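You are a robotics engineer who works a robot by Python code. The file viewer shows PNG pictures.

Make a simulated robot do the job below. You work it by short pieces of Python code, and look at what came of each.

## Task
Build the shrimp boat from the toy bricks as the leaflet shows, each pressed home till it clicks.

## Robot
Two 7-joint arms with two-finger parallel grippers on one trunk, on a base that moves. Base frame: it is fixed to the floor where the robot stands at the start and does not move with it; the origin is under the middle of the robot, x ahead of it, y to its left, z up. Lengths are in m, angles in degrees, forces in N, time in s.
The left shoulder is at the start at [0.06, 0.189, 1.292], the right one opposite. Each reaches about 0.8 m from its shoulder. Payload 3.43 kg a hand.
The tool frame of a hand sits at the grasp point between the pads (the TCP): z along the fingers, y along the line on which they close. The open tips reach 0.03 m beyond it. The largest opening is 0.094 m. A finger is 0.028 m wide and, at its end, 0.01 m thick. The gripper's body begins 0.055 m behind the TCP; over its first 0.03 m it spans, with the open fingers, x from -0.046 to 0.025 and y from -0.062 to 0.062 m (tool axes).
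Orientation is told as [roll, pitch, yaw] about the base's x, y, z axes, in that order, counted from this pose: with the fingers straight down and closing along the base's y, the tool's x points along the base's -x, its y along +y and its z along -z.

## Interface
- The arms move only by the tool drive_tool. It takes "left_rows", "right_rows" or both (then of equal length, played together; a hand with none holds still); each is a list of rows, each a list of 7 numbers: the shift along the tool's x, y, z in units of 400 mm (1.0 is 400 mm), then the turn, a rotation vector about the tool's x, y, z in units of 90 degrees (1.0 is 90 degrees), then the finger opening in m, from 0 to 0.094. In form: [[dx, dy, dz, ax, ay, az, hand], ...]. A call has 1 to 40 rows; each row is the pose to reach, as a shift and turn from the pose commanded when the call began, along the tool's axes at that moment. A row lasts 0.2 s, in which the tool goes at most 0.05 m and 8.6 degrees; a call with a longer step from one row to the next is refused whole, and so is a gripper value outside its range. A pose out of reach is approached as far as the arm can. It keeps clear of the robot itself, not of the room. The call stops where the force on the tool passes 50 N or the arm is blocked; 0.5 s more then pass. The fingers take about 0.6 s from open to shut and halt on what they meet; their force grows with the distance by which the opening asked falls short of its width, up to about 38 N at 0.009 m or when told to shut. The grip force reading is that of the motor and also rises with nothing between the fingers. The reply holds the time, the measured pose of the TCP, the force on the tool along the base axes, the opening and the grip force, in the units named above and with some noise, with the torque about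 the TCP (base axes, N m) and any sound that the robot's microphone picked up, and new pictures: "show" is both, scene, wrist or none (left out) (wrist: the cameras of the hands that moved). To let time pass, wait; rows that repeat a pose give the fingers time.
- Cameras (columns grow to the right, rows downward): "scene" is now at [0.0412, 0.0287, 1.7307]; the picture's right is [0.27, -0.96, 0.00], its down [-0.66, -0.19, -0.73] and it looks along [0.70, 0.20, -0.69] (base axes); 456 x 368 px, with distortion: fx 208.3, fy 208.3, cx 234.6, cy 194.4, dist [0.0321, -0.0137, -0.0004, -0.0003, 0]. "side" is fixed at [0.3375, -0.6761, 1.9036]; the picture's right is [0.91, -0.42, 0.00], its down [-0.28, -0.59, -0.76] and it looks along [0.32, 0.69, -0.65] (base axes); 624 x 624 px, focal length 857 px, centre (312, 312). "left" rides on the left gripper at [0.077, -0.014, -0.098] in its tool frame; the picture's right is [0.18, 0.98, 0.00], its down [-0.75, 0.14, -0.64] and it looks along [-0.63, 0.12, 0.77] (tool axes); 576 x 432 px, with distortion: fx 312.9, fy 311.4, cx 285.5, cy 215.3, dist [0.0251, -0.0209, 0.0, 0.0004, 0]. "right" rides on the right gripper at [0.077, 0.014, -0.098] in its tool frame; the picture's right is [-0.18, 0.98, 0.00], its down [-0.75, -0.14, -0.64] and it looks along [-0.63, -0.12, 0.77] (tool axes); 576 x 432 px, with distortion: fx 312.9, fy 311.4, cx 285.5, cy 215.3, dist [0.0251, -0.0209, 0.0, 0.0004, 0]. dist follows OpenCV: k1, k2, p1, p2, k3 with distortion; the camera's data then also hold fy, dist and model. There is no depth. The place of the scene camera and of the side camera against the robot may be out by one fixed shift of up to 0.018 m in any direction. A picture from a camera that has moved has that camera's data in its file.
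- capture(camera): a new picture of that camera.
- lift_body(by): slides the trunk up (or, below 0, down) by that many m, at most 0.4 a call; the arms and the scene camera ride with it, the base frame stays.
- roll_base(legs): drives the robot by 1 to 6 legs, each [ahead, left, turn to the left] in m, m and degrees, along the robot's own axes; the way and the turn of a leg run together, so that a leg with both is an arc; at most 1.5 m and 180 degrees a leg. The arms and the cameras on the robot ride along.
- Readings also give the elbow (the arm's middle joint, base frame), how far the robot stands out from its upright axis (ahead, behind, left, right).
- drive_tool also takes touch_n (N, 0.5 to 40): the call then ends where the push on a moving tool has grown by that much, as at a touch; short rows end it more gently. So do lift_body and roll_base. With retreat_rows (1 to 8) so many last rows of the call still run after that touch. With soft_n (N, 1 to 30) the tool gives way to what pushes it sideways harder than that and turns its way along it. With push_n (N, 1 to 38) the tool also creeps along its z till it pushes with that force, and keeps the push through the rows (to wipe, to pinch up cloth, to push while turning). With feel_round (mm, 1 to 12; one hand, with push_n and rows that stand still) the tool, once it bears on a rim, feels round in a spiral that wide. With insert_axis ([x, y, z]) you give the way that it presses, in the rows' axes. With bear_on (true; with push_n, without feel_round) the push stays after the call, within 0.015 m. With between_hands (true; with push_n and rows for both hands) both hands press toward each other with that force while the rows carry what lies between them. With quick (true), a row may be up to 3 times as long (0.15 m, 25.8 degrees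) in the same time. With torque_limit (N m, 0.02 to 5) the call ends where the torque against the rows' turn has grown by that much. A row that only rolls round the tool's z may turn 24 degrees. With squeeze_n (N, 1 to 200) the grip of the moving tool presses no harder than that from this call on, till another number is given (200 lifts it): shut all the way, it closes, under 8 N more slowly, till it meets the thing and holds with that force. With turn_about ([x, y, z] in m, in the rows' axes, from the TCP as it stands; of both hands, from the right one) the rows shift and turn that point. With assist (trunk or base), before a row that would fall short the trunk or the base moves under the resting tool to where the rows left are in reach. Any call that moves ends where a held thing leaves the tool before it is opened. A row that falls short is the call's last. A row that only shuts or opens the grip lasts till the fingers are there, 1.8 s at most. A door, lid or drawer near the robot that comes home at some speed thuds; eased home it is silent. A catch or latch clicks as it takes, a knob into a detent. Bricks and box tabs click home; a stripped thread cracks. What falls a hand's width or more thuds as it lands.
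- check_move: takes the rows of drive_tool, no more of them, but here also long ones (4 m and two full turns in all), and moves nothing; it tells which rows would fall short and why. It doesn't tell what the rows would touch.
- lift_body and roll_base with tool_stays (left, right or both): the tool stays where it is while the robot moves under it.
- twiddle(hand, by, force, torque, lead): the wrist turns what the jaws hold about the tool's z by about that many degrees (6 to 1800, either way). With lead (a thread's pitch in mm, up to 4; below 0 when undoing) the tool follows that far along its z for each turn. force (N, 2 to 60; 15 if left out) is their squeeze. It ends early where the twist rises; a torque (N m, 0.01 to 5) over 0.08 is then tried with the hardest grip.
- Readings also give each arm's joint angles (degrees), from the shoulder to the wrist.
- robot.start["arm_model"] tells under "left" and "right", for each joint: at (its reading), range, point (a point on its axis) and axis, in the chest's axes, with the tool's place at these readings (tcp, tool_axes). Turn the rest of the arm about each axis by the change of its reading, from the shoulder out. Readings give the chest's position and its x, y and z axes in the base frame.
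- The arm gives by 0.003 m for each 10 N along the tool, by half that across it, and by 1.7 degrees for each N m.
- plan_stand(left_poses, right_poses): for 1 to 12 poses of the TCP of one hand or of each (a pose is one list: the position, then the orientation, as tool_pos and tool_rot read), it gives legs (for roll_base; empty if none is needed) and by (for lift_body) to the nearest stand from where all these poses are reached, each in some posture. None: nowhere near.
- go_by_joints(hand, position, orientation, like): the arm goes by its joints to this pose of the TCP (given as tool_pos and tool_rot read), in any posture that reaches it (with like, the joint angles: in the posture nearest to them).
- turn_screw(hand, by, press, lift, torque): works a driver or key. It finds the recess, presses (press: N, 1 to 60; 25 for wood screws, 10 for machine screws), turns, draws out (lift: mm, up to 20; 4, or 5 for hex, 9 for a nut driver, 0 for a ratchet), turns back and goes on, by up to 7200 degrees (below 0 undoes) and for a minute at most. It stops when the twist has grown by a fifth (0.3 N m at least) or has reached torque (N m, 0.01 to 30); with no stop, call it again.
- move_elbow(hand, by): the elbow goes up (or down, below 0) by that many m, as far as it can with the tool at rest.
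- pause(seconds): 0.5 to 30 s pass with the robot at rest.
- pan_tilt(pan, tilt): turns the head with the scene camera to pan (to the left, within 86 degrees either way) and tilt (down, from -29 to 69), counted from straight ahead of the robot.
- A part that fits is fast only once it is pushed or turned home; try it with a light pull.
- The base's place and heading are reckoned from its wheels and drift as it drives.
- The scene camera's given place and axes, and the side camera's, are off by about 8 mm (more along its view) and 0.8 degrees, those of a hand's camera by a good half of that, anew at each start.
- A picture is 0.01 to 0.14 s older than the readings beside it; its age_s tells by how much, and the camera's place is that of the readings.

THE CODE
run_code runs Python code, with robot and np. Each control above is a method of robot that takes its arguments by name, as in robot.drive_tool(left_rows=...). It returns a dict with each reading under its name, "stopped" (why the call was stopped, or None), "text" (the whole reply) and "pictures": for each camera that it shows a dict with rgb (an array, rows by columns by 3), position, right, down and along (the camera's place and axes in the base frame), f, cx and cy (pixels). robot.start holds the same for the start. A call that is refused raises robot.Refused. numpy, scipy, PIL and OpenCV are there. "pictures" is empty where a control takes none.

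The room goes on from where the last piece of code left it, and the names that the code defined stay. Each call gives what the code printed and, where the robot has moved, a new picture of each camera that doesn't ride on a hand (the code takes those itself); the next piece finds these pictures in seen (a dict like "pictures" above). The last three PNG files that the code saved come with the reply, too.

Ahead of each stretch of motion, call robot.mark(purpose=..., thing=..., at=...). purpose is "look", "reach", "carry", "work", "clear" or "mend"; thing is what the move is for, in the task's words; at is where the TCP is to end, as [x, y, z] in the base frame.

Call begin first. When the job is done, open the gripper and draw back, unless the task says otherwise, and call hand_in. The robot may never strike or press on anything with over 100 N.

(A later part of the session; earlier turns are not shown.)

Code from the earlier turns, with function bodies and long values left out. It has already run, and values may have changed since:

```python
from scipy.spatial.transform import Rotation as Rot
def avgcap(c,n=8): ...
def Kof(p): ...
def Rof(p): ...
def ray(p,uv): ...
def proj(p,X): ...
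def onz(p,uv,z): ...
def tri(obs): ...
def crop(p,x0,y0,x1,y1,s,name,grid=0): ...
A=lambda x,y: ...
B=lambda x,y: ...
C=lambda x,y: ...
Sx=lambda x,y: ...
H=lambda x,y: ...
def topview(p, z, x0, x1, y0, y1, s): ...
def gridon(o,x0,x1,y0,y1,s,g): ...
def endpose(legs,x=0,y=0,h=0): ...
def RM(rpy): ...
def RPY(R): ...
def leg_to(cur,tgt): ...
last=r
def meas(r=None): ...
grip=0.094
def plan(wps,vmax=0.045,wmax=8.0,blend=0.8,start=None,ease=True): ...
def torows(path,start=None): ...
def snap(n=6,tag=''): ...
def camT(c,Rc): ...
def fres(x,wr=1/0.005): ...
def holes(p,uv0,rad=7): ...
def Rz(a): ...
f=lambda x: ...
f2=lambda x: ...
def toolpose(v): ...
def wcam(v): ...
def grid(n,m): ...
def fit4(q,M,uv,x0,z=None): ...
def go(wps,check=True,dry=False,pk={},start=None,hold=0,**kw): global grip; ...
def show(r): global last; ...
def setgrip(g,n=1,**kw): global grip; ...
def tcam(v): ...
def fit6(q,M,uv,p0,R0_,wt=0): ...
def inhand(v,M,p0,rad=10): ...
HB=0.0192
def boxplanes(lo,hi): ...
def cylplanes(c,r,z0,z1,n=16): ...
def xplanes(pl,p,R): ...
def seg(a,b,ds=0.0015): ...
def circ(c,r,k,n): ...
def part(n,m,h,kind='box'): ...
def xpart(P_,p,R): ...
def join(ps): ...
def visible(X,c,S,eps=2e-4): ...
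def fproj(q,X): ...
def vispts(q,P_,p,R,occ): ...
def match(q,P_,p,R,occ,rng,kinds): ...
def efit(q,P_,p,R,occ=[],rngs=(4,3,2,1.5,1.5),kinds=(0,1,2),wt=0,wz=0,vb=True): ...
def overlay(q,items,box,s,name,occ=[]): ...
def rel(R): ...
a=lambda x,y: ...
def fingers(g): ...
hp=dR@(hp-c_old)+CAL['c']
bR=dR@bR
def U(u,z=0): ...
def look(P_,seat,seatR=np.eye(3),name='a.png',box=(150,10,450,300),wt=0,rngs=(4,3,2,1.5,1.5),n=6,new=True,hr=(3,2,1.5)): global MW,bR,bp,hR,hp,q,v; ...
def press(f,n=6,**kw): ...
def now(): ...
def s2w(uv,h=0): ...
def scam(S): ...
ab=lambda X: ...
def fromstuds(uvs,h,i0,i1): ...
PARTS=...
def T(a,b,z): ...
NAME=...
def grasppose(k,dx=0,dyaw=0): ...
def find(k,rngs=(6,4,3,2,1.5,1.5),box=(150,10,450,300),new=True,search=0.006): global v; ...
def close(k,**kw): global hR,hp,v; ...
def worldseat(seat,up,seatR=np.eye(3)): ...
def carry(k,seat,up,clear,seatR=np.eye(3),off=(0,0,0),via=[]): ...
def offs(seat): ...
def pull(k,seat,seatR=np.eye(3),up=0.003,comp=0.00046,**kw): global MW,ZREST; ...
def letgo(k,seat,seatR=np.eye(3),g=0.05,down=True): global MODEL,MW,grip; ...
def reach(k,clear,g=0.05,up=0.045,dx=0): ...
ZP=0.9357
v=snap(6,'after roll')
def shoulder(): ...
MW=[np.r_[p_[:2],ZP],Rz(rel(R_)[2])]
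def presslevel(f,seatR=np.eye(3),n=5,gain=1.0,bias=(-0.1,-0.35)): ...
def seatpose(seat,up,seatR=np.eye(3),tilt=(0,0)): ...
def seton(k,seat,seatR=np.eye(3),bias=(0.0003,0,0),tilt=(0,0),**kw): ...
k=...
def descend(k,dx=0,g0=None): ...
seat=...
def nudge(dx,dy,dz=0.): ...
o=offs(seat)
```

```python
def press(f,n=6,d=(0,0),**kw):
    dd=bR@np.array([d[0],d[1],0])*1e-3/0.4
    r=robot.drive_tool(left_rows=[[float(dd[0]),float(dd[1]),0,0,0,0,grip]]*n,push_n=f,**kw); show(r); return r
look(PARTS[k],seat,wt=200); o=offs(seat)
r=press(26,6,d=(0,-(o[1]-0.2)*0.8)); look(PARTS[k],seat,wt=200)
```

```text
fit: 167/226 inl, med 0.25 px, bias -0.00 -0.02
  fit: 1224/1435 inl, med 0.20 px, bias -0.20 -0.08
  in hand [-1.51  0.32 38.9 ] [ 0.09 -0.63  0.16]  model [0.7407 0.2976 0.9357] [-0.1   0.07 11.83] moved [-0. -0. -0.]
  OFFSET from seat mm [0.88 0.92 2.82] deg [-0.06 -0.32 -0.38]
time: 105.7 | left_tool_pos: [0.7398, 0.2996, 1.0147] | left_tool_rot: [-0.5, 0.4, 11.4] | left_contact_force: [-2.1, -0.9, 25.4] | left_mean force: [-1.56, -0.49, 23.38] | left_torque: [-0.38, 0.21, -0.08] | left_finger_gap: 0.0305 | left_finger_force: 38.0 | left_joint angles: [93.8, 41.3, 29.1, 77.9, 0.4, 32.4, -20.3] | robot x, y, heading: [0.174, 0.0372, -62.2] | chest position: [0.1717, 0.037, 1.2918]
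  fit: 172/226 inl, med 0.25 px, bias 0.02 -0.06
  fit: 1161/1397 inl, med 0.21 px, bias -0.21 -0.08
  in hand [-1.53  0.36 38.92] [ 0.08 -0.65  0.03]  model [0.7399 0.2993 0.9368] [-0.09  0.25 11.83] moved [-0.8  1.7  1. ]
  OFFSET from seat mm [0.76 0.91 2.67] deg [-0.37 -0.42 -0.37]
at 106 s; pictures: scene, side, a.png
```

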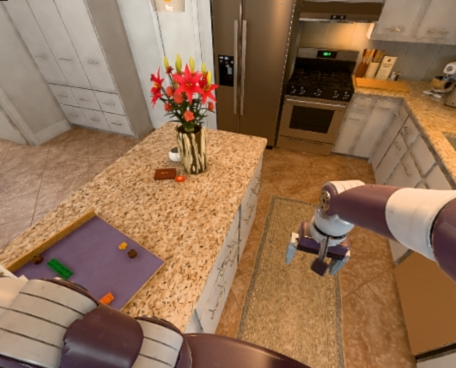

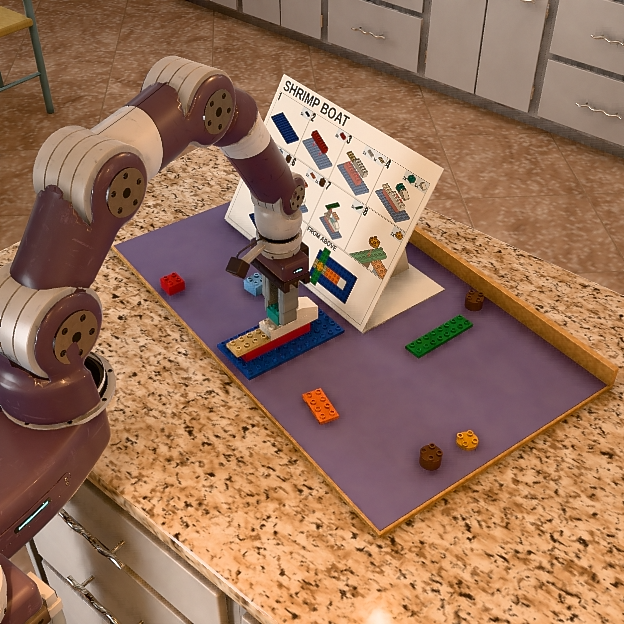

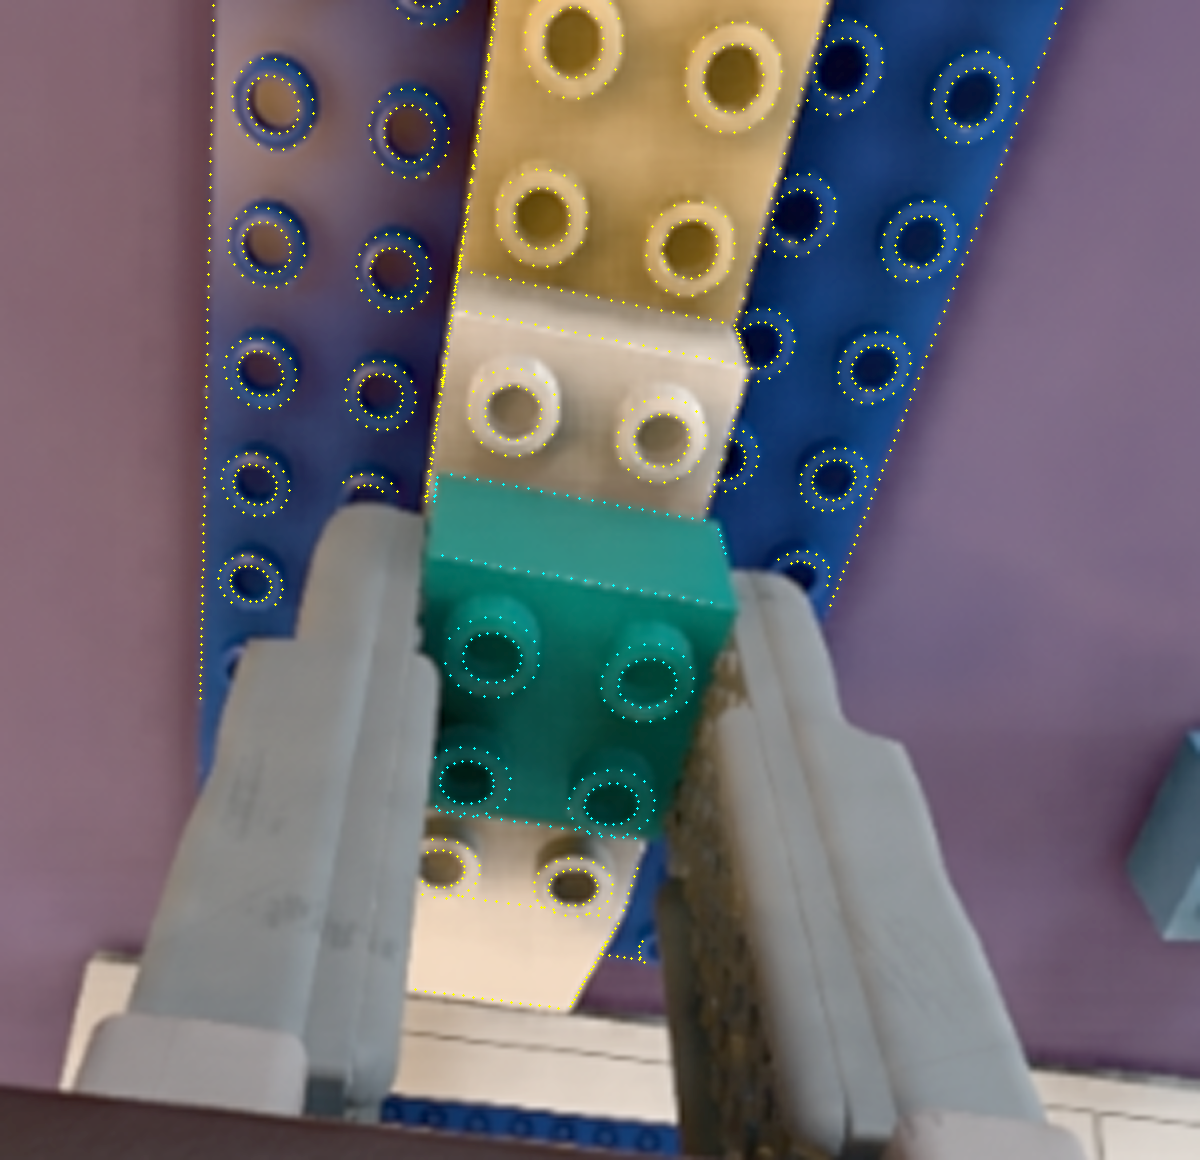

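```python
tp,tR=now(); F=last['left_contact_force'][2]
robot.mark(purpose='mend',thing=NAME[k],at=(tp+[0,0,0.001]).tolist())
go([(tp+[0,0,F*0.00047+0.0012]+MW[1]@[-0.0001,-0.0002,0],tR,0,0.007)],check=False)
look(PARTS[k],seat,wt=200)
```

```text
time: 106.6 | left_tool_pos: [0.7395, 0.2977, 1.0165] | left_tool_rot: [-0.1, 0.5, 11.6] | left_contact_force: [0.1, 0.0, -1.3] | left_torque: [-0.01, 0.01, 0.03] | left_finger_gap: 0.0305 | left_finger_force: 38.0 | left_joint angles: [93.6, 39.9, 29.6, 79.3, -0.2, 31.7, -19.5] | robot x, y, heading: [0.174, 0.0372, -62.2] | chest position: [0.1758, 0.0386, 1.2924] | heard: click
  fit: 162/239 inl, med 0.31 px, bias -0.02 -0.09
  fit: 1193/1400 inl, med 0.18 px, bias -0.18 -0.09
  in hand [-1.25  0.22 38.36] [ 0.1  -0.77  0.03]  model [0.7376 0.2985 0.942 ] [ 0.01  0.33 11.86] moved [-2.3 -0.8  5.3]
  OFFSET from seat mm [ 0.91  0.11 -0.87] deg [-0.16 -0.59 -0.23]
at 107 s; pictures: scene, side, a.png
```

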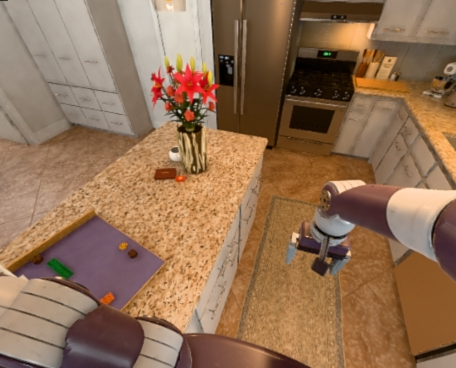

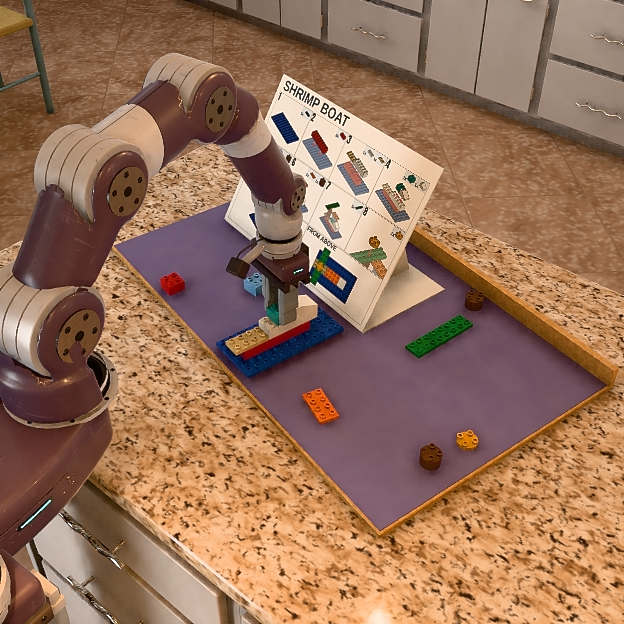

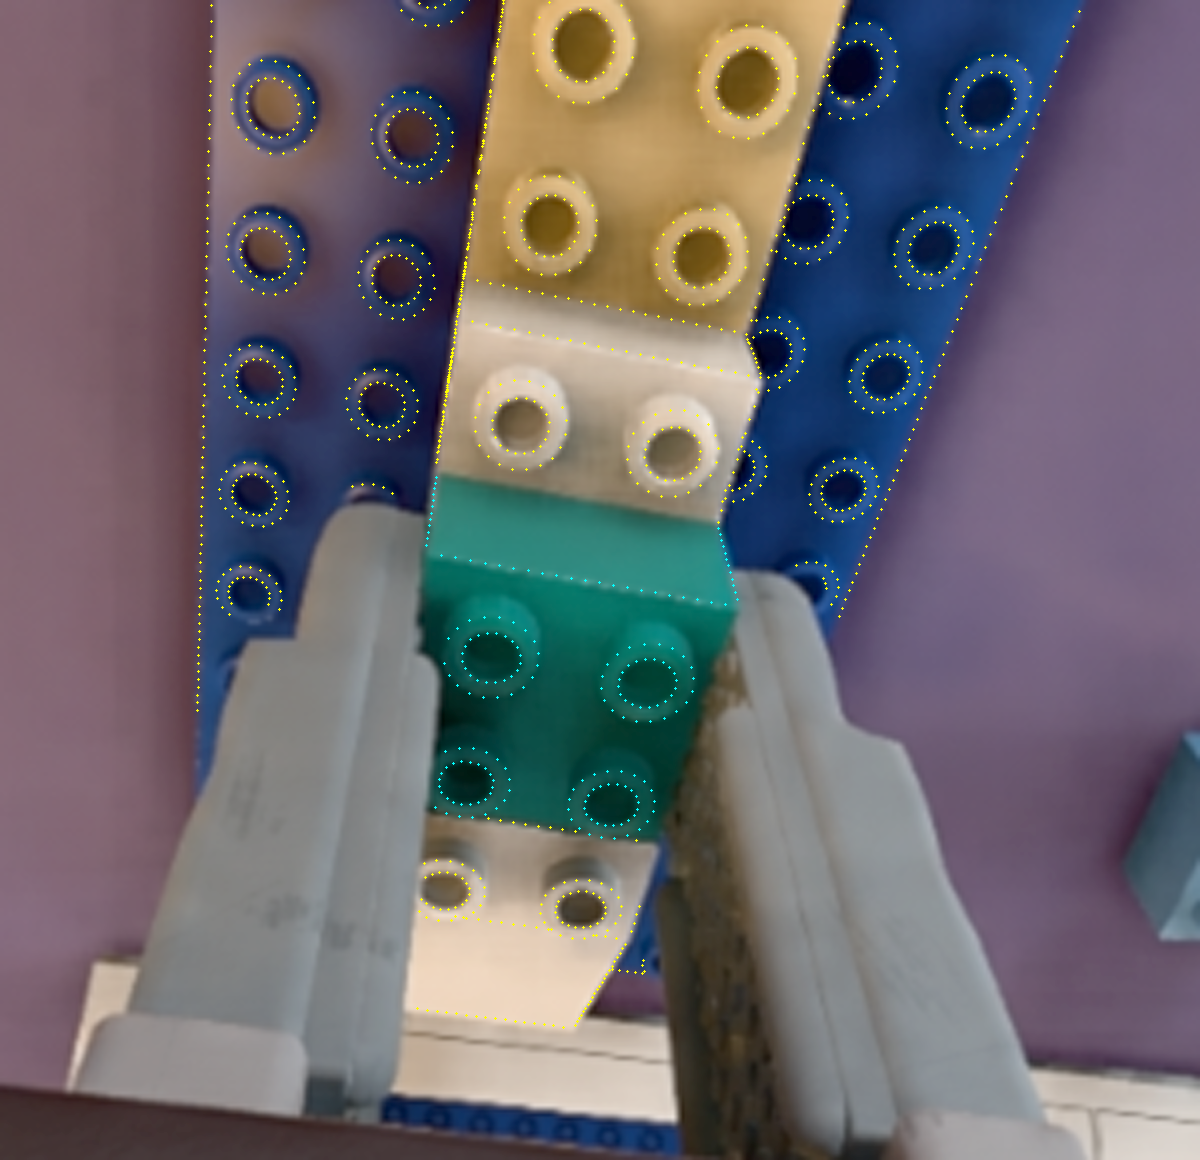

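```python
ZREST=0.9362; letgo(k,seat); MW[0][2]=ZP
k='lblue'
tp,tR=now(); p1,Rg=grasppose(k); zc=ZP+0.078+0.03
robot.mark(purpose='reach',thing=NAME[k],at=p1.tolist())
go([(np.r_[tp[:2],zc],tR,grip,0.025),(np.r_[(tp[:2]+p1[:2])/2,zc],tR,grip),(p1+[0,0,0.045],Rg,0.046)])
find(k)
```

```text
time: 107.5 | left_tool_pos: [0.7399, 0.2964, 1.0123] | left_tool_rot: [-0.1, 0.6, 11.6] | left_contact_force: [0.3, 0.5, -0.7] | left_torque: [0.01, 0.01, 0.03] | left_finger_gap: 0.0504 | left_finger_force: 0.0 | left_joint angles: [93.5, 40.8, 29.7, 78.7, -0.2, 31.4, -19.4] | robot x, y, heading: [0.174, 0.0372, -62.2] | chest position: [0.176, 0.0387, 1.2925]
check 6 every row is in reach
time: 109.2 | left_tool_pos: [0.7547, 0.4419, 1.0102] | left_tool_rot: [-0.3, 0.2, 20.4] | left_contact_force: [-0.3, -0.2, -0.4] | left_torque: [0.01, -0.02, 0.03] | left_finger_gap: 0.0474 | left_finger_force: 0.1 | left_joint angles: [106.2, 62.2, 15.5, 52.8, 0.2, 49.7, -23.7] | robot x, y, heading: [0.174, 0.0372, -62.2] | chest position: [0.176, 0.0389, 1.293]
  found lblue q 0.87 [0.755  0.4421 0.9296] 19.78 shift [ 0.6  1.  -0. ] -0.67 in tool [-0.58  0.17 81.07] [-0.2  -0.17  0.47]
at 109 s; pictures: scene, side, a.png
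```

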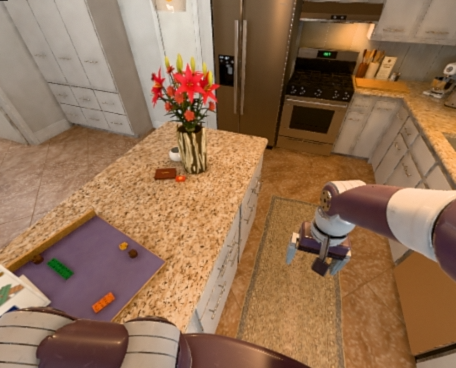

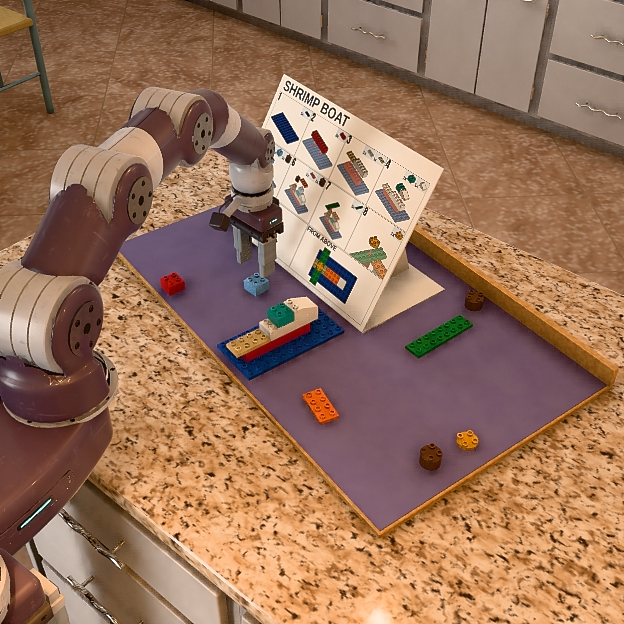

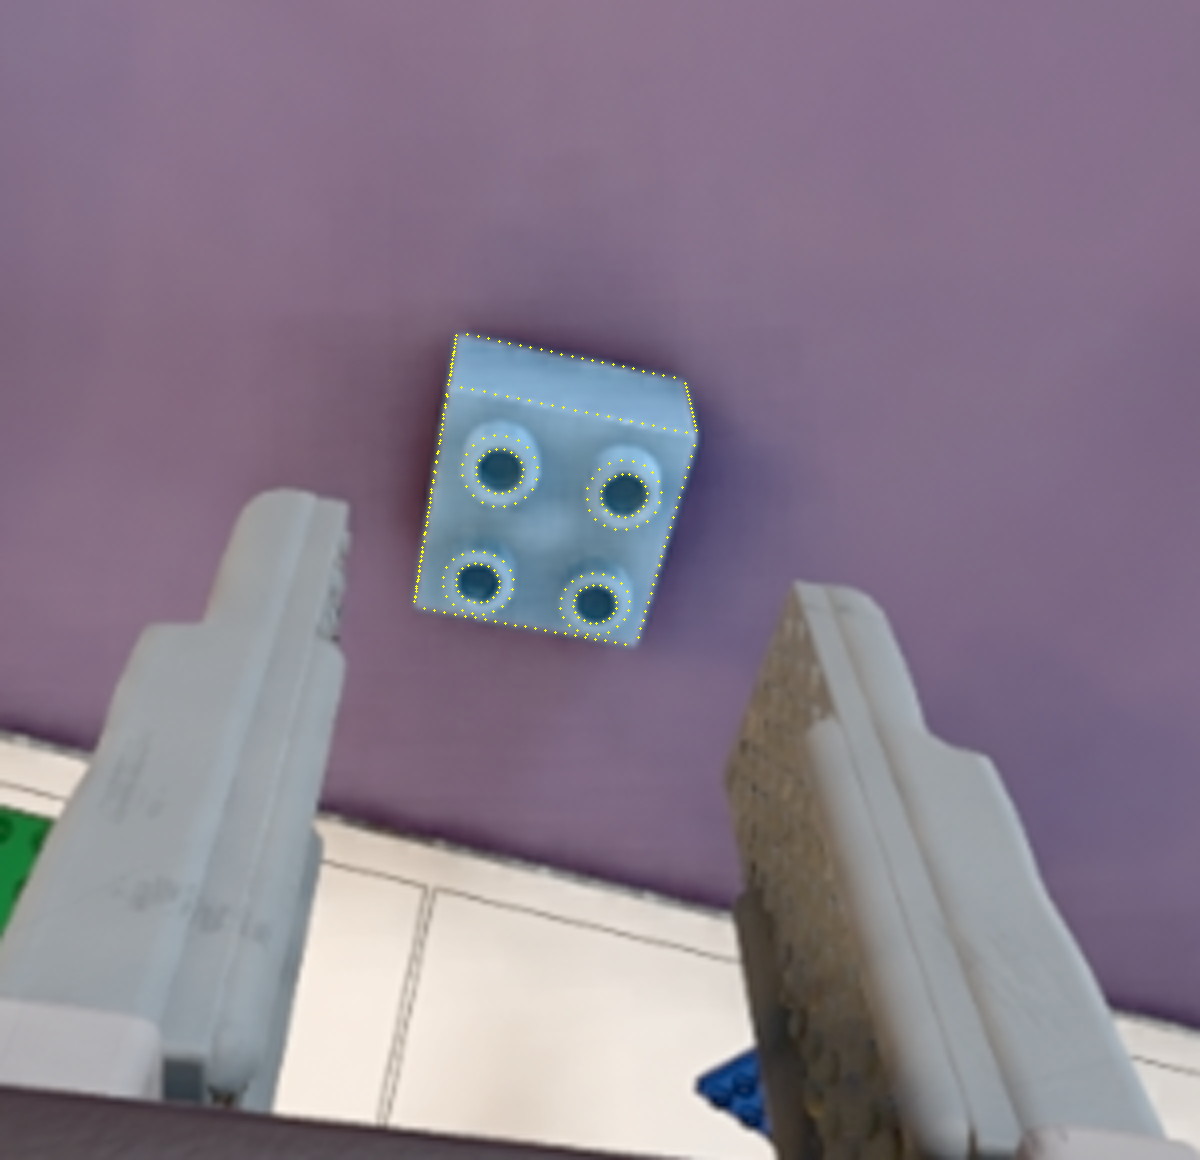

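```python
def carry(k,seat,up,clear,seatR=np.eye(3),off=(0,0,0),via=None):
    """clear: height of the part's underside over the blue plate on the way"""
    tp,tR=now(); p1,R1=worldseat(seat+off,up,seatR); zc=MW[0][2]+clear+hp[2]
    robot.mark(purpose='carry',thing=NAME[k],at=worldseat(seat,0,seatR)[0].tolist())
    Rm=Rot.from_matrix([tR,R1]).mean().as_matrix()
    w=[(np.r_[tp[:2],min(zc,tp[2]+0.045)],tR,0,0.025),(np.r_[(tp[:2]+p1[:2])/2 if via is None else via,zc],Rm,0),(np.r_[p1[:2],zc],R1,0,0.035),(p1,R1,0,0.009)]
    return go(w)
if descend(k) and close(k):
    seat=U(6,3*HB)
    carry(k,seat,0.009,0.078)
    look(PARTS[k],seat,rngs=(6,4,3,2,1.5,1.5),wt=200)
```

```text
check 4 every row is in reach
time: 110.3 | left_tool_pos: [0.7555, 0.442, 0.9638] | left_tool_rot: [0.0, -0.2, 20.3] | left_contact_force: [0.0, 0.2, -0.8] | left_torque: [0.0, 0.01, 0.0] | left_finger_gap: 0.0474 | left_finger_force: 0.1 | left_joint angles: [106.2, 69.0, 15.3, 48.6, 0.1, 46.8, -23.7] | robot x, y, heading: [0.174, 0.0372, -62.2] | chest position: [0.1762, 0.039, 1.2929]
  found lblue q 0.86 [0.7541 0.4416 0.9294] 19.94 shift [-0.9 -0.5 -0.2] 0.16 in tool [ 1.08 -0.7  35.44] [0.03 0.17 0.34]
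time: 110.9 | left_tool_pos: [0.756, 0.4417, 0.9638] | left_tool_rot: [-0.1, -0.1, 19.9] | left_contact_force: [-0.8, 0.4, 0.1] | left_mean force: [0.18, 0.06, 0.2] | left_torque: [0.03, 0.0, -0.01] | left_finger_gap: 0.0308 | left_finger_force: 38.0 | left_joint angles: [106.1, 69.2, 15.2, 48.4, 0.1, 47.0, -24.0] | robot x, y, heading: [0.174, 0.0372, -62.2] | chest position: [0.1762, 0.0389, 1.2929]
  fit: 192/245 inl, med 0.19 px, bias -0.15 0.06
  in hand [ 0.87  0.26 35.36] [ 0.05 -0.4  -0.13]
check 8 every row is in reach
time: 112.9 | left_tool_pos: [0.7385, 0.2966, 1.0379] | left_tool_rot: [0.2, 0.2, 12.0] | left_contact_force: [0.2, 0.0, 0.4] | left_torque: [-0.02, -0.01, 0.01] | left_finger_gap: 0.0308 | left_finger_force: 37.7 | left_joint angles: [93.5, 36.5, 29.7, 80.7, -0.4, 33.0, -18.9] | robot x, y, heading: [0.174, 0.0372, -62.2] | chest position: [0.1762, 0.0384, 1.2929]
  fit: 191/243 inl, med 0.20 px, bias -0.09 0.03
  fit: 1255/1500 inl, med 0.19 px, bias -0.25 -0.10
  in hand [ 0.94  0.18 35.25] [ 0.06 -0.4  -0.14]  model [0.74   0.2978 0.9364] [-0.04  0.21 11.8 ] moved [ 2.4 -0.8  0.7]
  OFFSET from seat mm [-2.7  -0.15  8.86] deg [ 0.14 -0.56  0.28]
at 113 s; pictures: scene, side, a.png
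```

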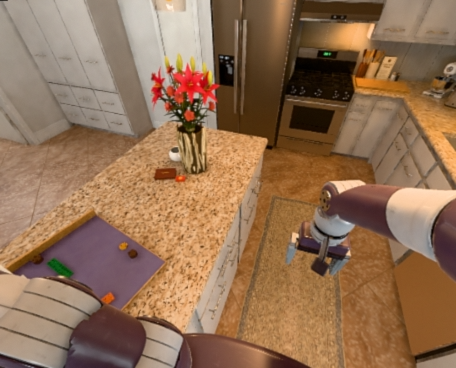

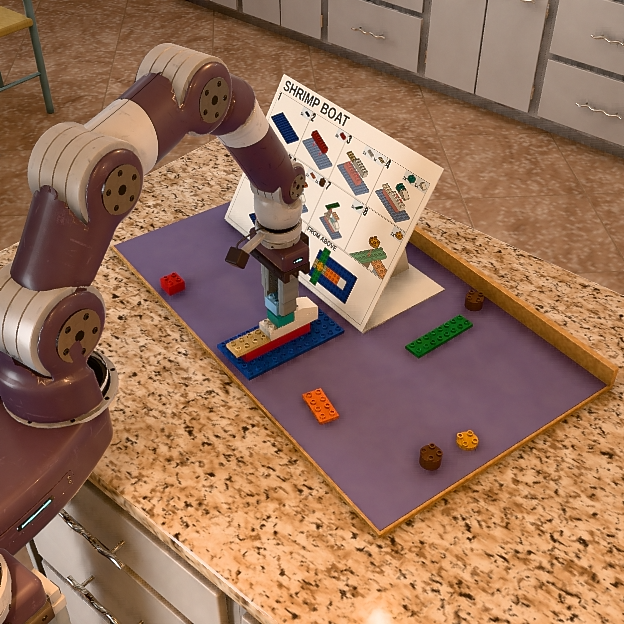

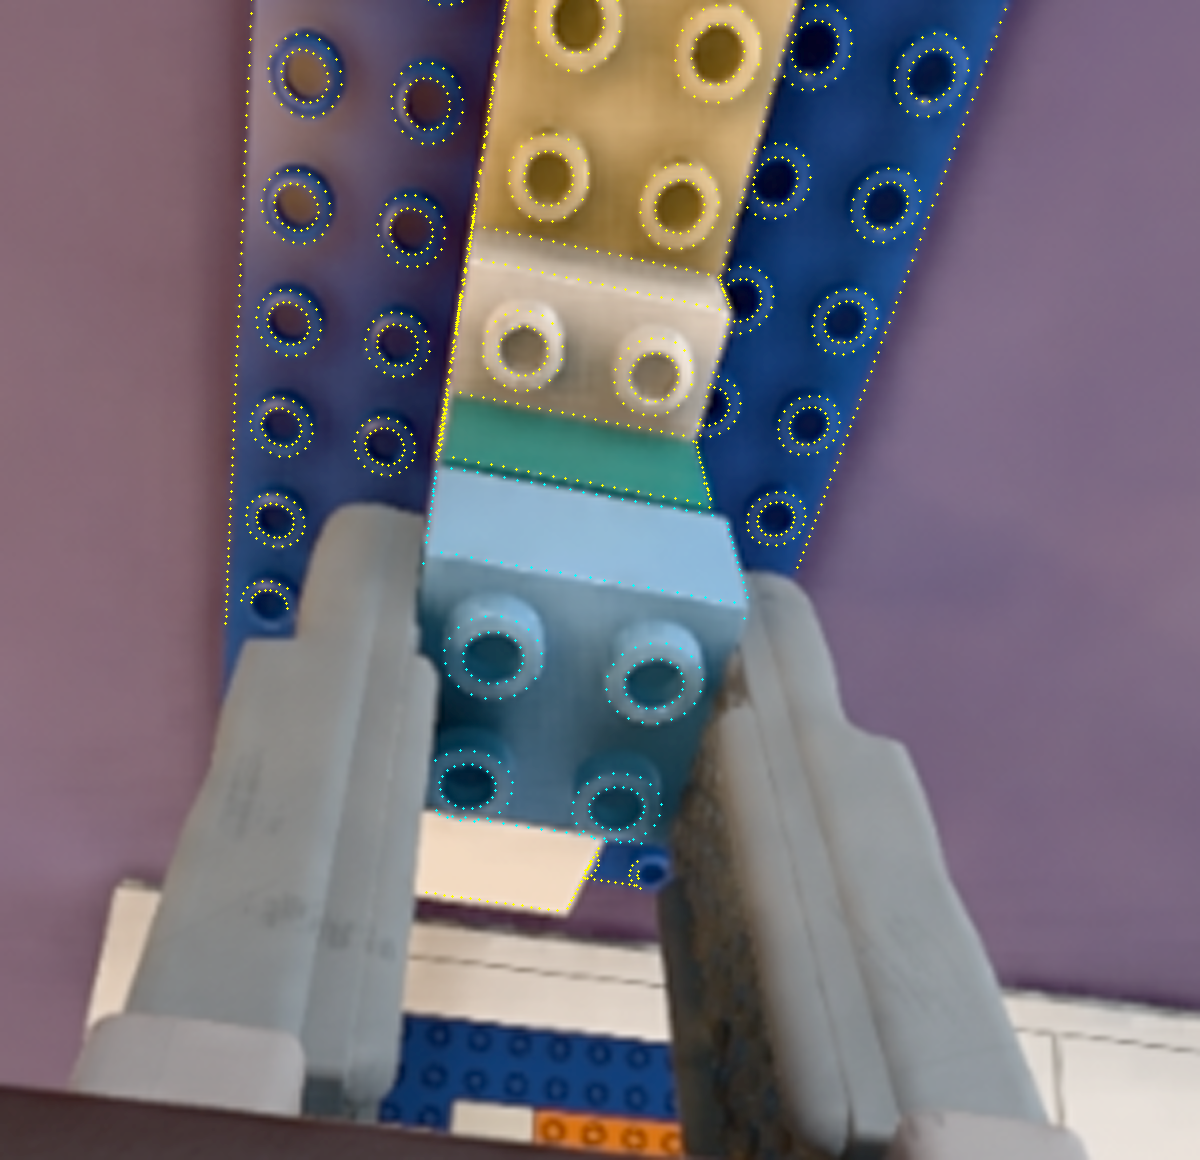

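```python
def home(k,seat,f,seatR=np.eye(3),bx=0.4,**kw):
    o=offs(seat)
    if abs(o[0]-bx)<0.55 and abs(o[1])<0.5: r=press(f,6)
    elif np.hypot(o[0],o[1])<2.2: r=press(f,3,feel_round=2)
    else: return False
    look(PARTS[k],seat,seatR,**kw)
    return 'click' in r['text']
seton(k,seat,bias=(0.0005,0,0),tilt=(-0.1,0.4),wt=200)
print(home(k,seat,26,bx=0.5,wt=200))
```

```text
check 7 every row is in reach
time: 114.8 | left_tool_pos: [0.7413, 0.2983, 1.0328] | left_tool_rot: [0.2, 0.1, 11.5] | left_contact_force: [0.6, -0.1, 1.0] | left_torque: [0.02, -0.04, -0.01] | left_finger_gap: 0.0308 | left_finger_force: 37.9 | left_joint angles: [93.5, 37.7, 29.6, 79.7, -0.4, 32.9, -19.3] | robot x, y, heading: [0.174, 0.0372, -62.2] | chest position: [0.1773, 0.0389, 1.2921] | stopped in row 7 (left hand): the force on the tool changed by as much as was asked; the commanded pose now lies on the row's line, as far along as the tool got
  fit: 183/243 inl, med 0.19 px, bias -0.11 0.03
  fit: 1256/1479 inl, med 0.18 px, bias -0.25 -0.10
  in hand [ 0.95  0.21 35.27] [ 0.06 -0.37 -0.07]  model [0.7408 0.2983 0.9367] [ 0.03  0.29 11.9 ] moved [0.7 0.5 0.3]
  OFFSET from seat mm [0.2  0.33 3.22] deg [ 0.15 -0.52 -0.24]
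time: 116.2 | left_tool_pos: [0.7407, 0.2977, 1.032] | left_tool_rot: [0.0, -0.5, 11.3] | left_contact_force: [-0.7, -3.3, 25.3] | left_mean force: [-0.88, -2.42, 20.37] | left_torque: [-0.18, -0.25, -0.06] | left_finger_gap: 0.0308 | left_finger_force: 37.9 | left_joint angles: [93.7, 38.4, 29.5, 79.1, 0.3, 32.7, -20.3] | robot x, y, heading: [0.174, 0.0372, -62.2] | chest position: [0.1723, 0.0353, 1.2921]
  fit: 190/243 inl, med 0.18 px, bias -0.11 0.05
  fit: 1252/1473 inl, med 0.17 px, bias -0.24 -0.10
  in hand [ 0.9   0.22 35.34] [ 0.07 -0.39 -0.1 ]  model [0.7409 0.2982 0.9361] [-0.18  0.33 11.89] moved [ 0.1 -0.1 -0.6]
  OFFSET from seat mm [-0.05  0.34  3.18] deg [ 0.04 -1.15 -0.48]
False
at 116 s; pictures: scene, side, a.png
```

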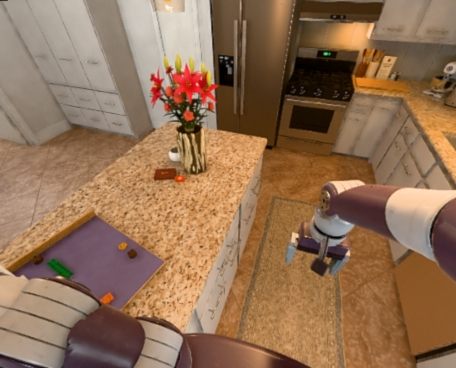

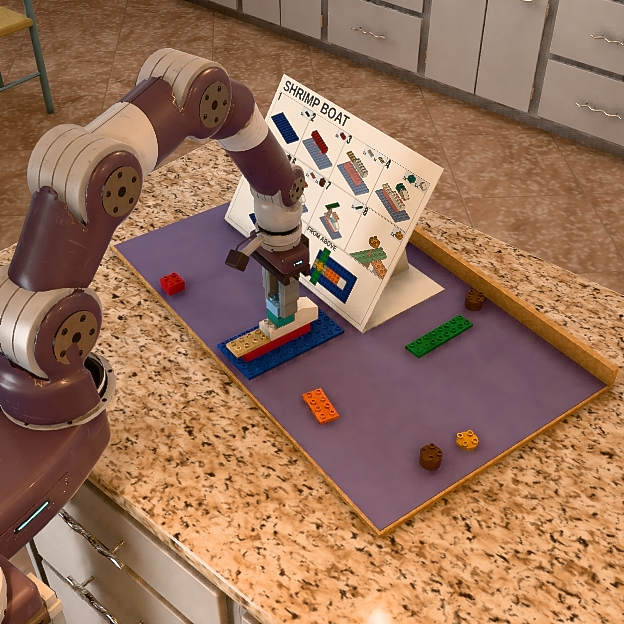

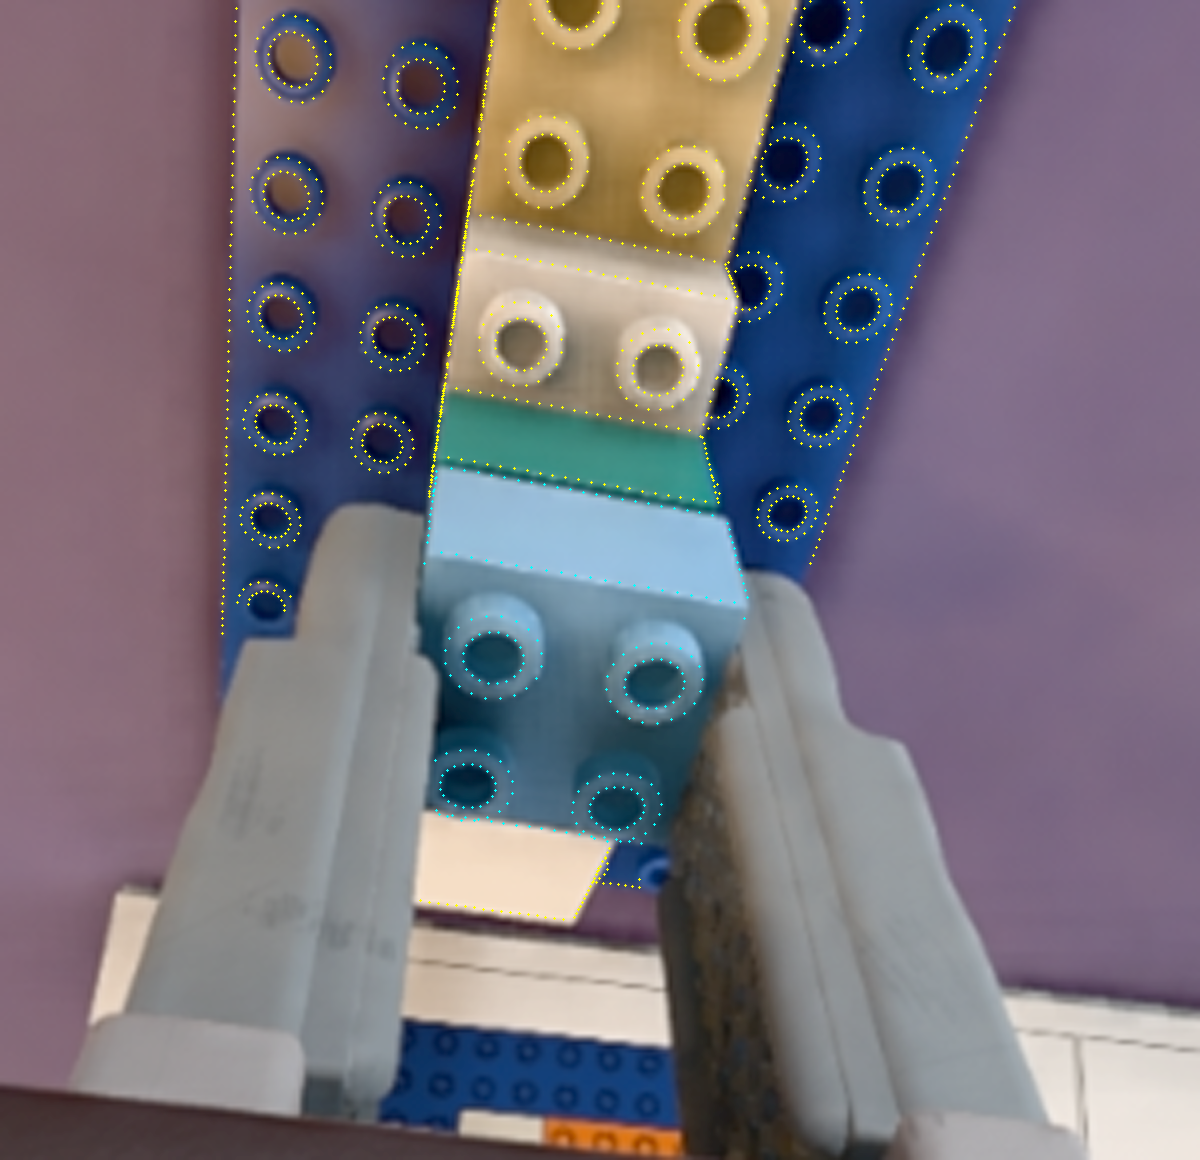

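```python
r=press(26,3,feel_round=2); look(PARTS[k],seat,wt=200)
```

```text
time: 125.2 | left_tool_pos: [0.7437, 0.2976, 1.029] | left_tool_rot: [1.8, 1.4, 12.2] | left_contact_force: [0.3, -0.7, 1.3] | left_mean force: [0.44, -0.4, 10.38] | left_torque: [-0.11, -0.07, -0.03] | left_finger_gap: 0.0308 | left_finger_force: 38.0 | left_joint angles: [92.3, 39.0, 29.3, 78.6, -3.9, 33.8, -14.7] | the left tool went since the first touch: [0.0026, -0.0006, -0.0034] | robot x, y, heading: [0.1739, 0.0373, -62.2] | chest position: [0.1756, 0.0375, 1.292] | heard: pop, click | stopped in row 3 (left hand): it sank and bears again, or is held from two sides; the commanded pose is now the measured one
  fit: 193/243 inl, med 0.18 px, bias -0.07 0.01
  fit: 1198/1462 inl, med 0.21 px, bias -0.20 -0.11
  in hand [ 0.65  0.32 35.64] [ 0.   -0.4  -0.07]  model [0.7417 0.2991 0.9353] [ 0.16  0.12 11.89] moved [ 0.8  0.8 -0.8]
  OFFSET from seat mm [ 1.07  0.28 -0.38] deg [1.78 0.71 0.3 ]
at 125 s; pictures: scene, side, a.png
```

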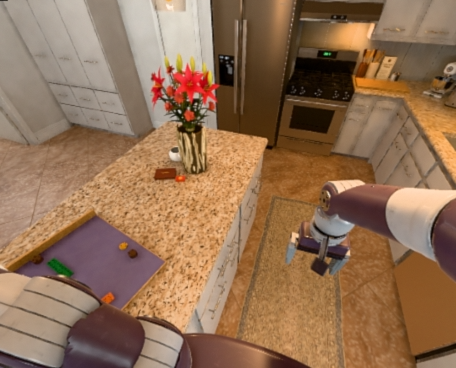

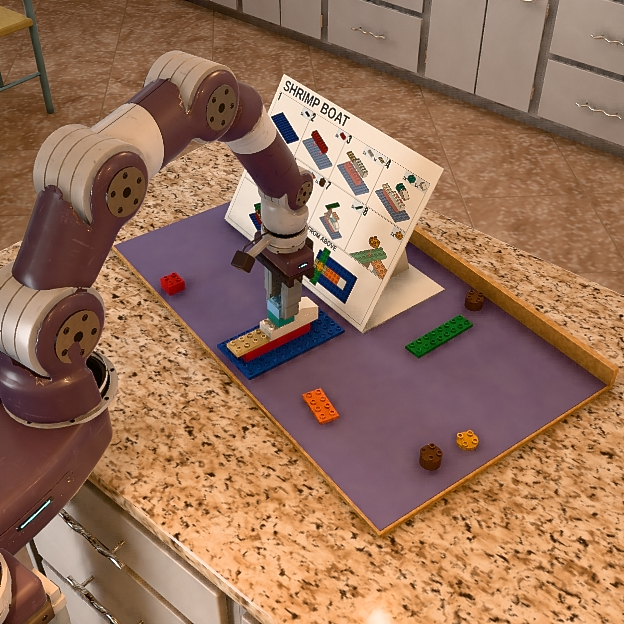

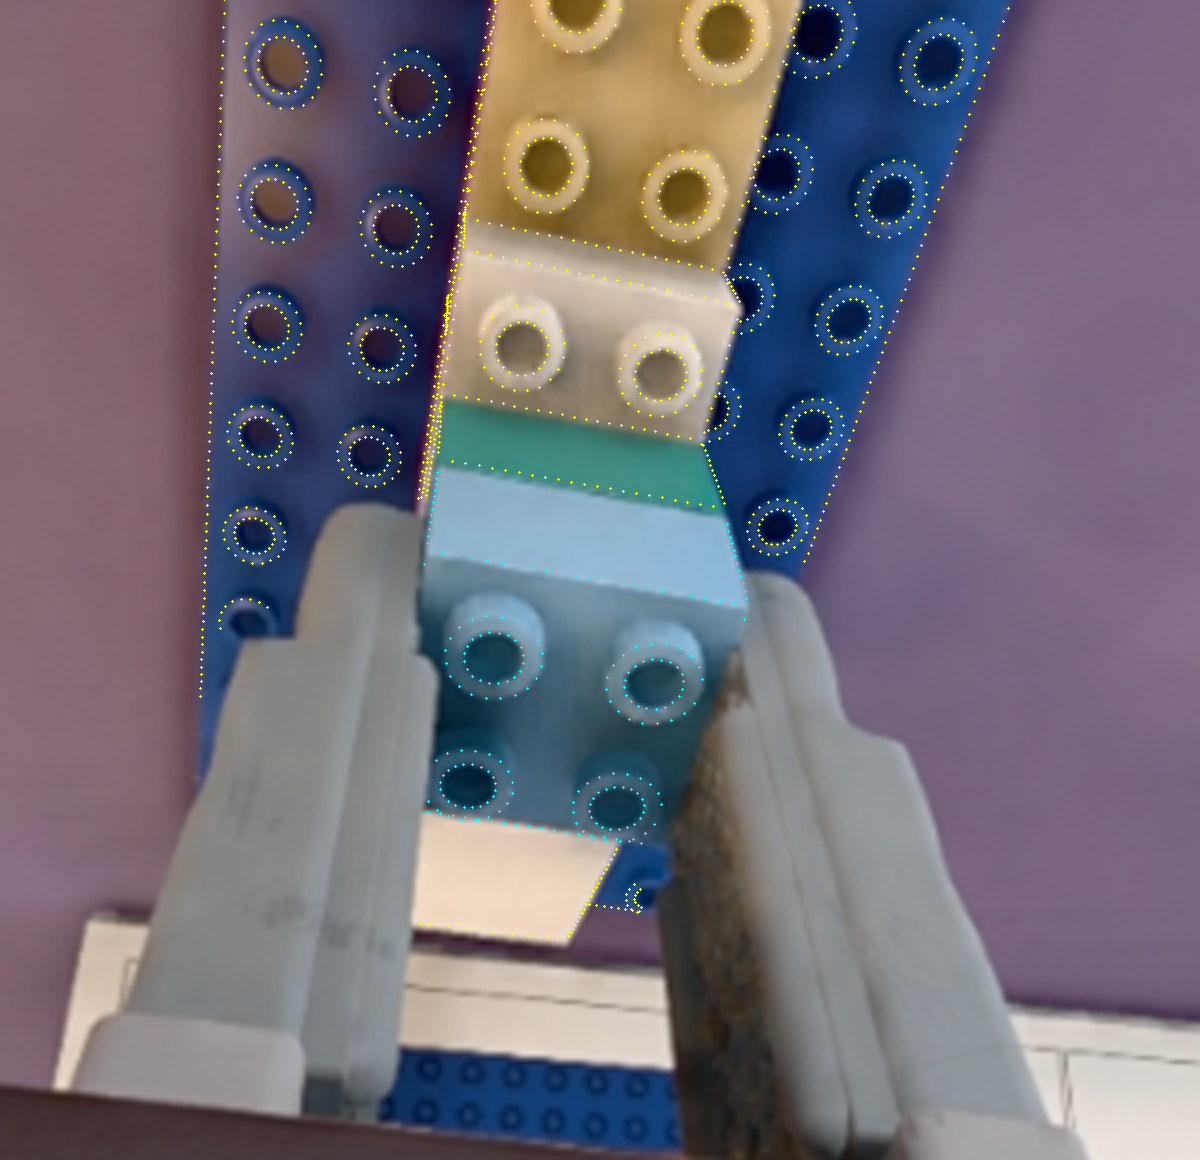

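```python
robot.mark(purpose='mend',thing=NAME[k]+' (press home)',at=now()[0].tolist())
r=presslevel(28,n=7,gain=0.85,bias=(-0.1,-0.3)); look(PARTS[k],seat,wt=200)
```

```text
time: 126.9 | left_tool_pos: [0.7424, 0.2985, 1.0291] | left_tool_rot: [0.5, 0.0, 12.1] | left_contact_force: [0.3, -2.0, 28.2] | left_mean force: [-0.72, -1.67, 27.1] | left_torque: [-0.32, 0.1, -0.05] | left_finger_gap: 0.0308 | left_finger_force: 38.0 | left_joint angles: [93.3, 39.4, 29.4, 78.3, -0.7, 33.0, -18.4] | robot x, y, heading: [0.174, 0.0372, -62.2] | chest position: [0.1727, 0.0375, 1.2923] | heard: click
  fit: 183/245 inl, med 0.17 px, bias -0.12 0.03
  fit: 1221/1458 inl, med 0.21 px, bias -0.21 -0.10
  in hand [ 0.98  0.25 35.23] [ 0.01 -0.39 -0.14]  model [0.7409 0.298  0.9354] [ 0.12  0.32 11.91] moved [-0.8 -1.1  0.1]
  OFFSET from seat mm [ 0.63  0.17 -0.82] deg [ 0.35 -0.64  0.25]
at 127 s; pictures: scene, side, a.png
```

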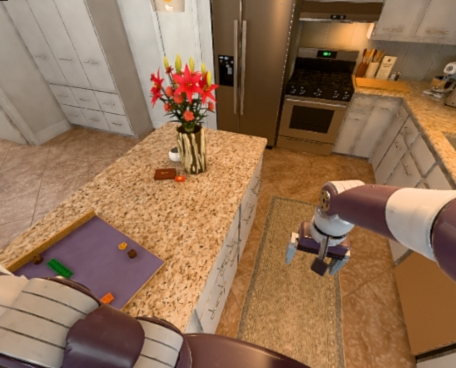

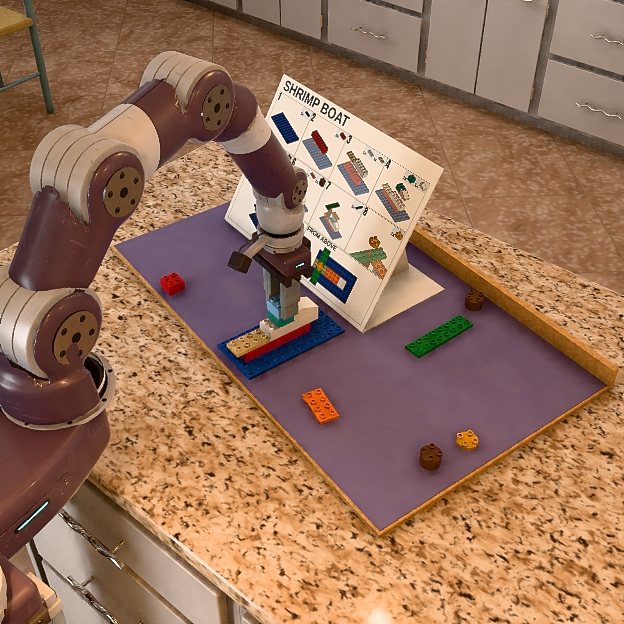

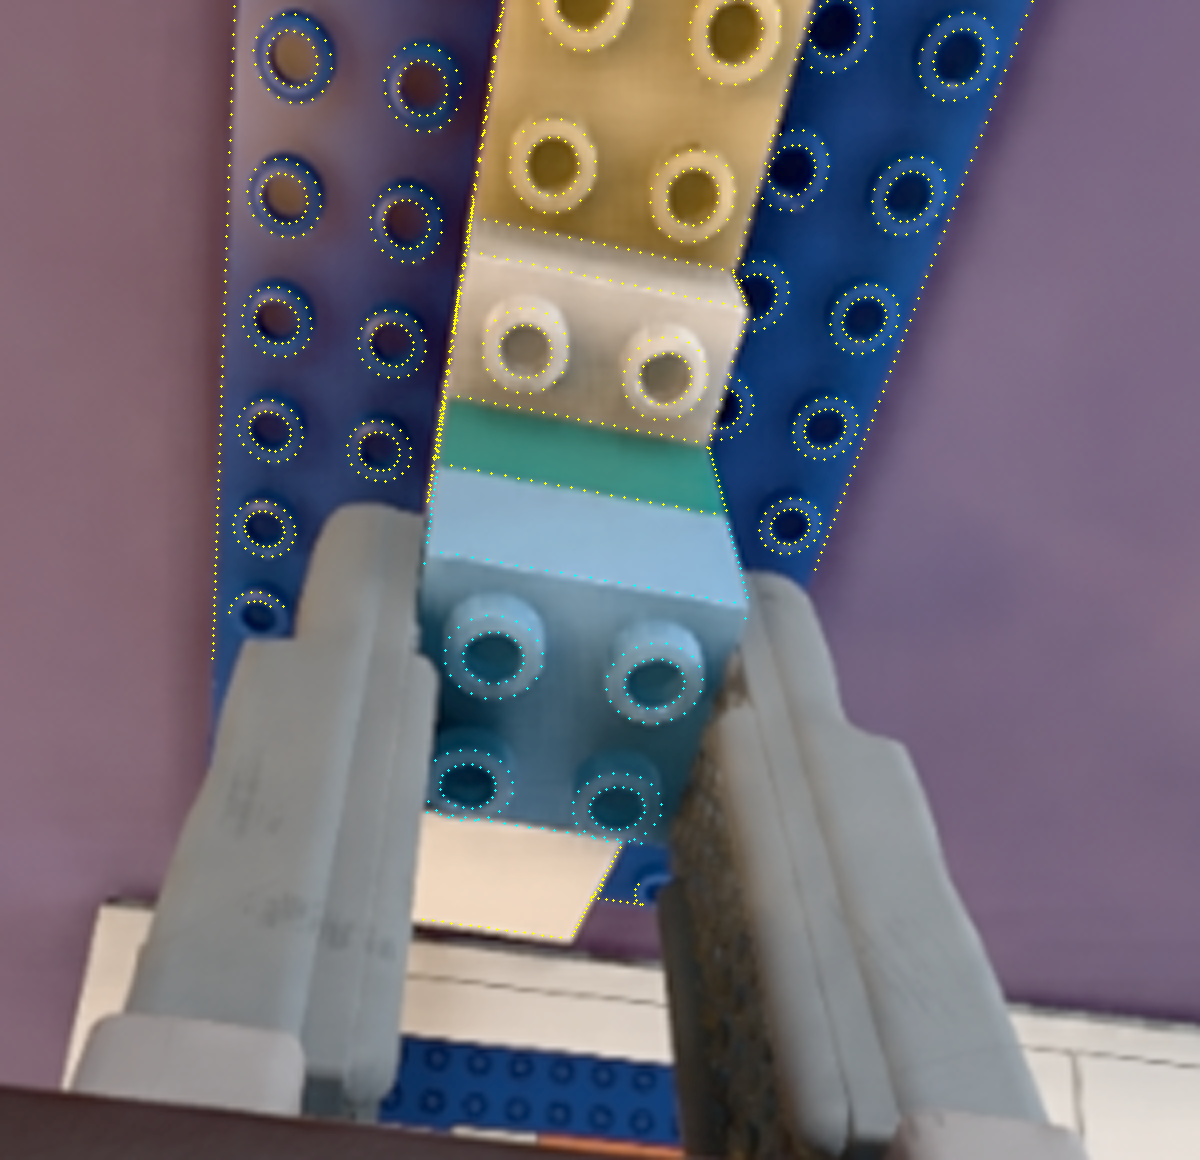

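```python
MW[0][2]=ZP; M_=[MW[0].copy(),MW[1].copy()]
ok=pull(k,seat,up=0.0025,comp=0.00048,wt=200); print(ok)
```

```text
time: 128.1 | left_tool_pos: [0.7414, 0.2979, 1.0324] | left_tool_rot: [0.6, 0.4, 12.1] | left_contact_force: [0.0, 0.5, -1.0] | left_torque: [-0.02, -0.04, 0.02] | left_finger_gap: 0.0308 | left_finger_force: 38.1 | left_joint angles: [93.2, 38.0, 29.6, 79.5, -1.4, 33.1, -17.7] | robot x, y, heading: [0.174, 0.0373, -62.2] | chest position: [0.1753, 0.0391, 1.2914]
  fit: 186/245 inl, med 0.18 px, bias -0.11 0.04
  fit: 1224/1461 inl, med 0.20 px, bias -0.21 -0.10
  in hand [ 0.99  0.25 35.2 ] [ 0.01 -0.38 -0.21]  model [0.7399 0.2981 0.9402] [ 0.21  0.49 11.91] moved [ 0.2  0.  -0. ]
  OFFSET from seat mm [ 0.68  0.17 -0.75] deg [ 0.35 -0.41  0.37]
  lifted 4.5 mm; gap -0.75
True
at 128 s; pictures: scene, side, a.png
```

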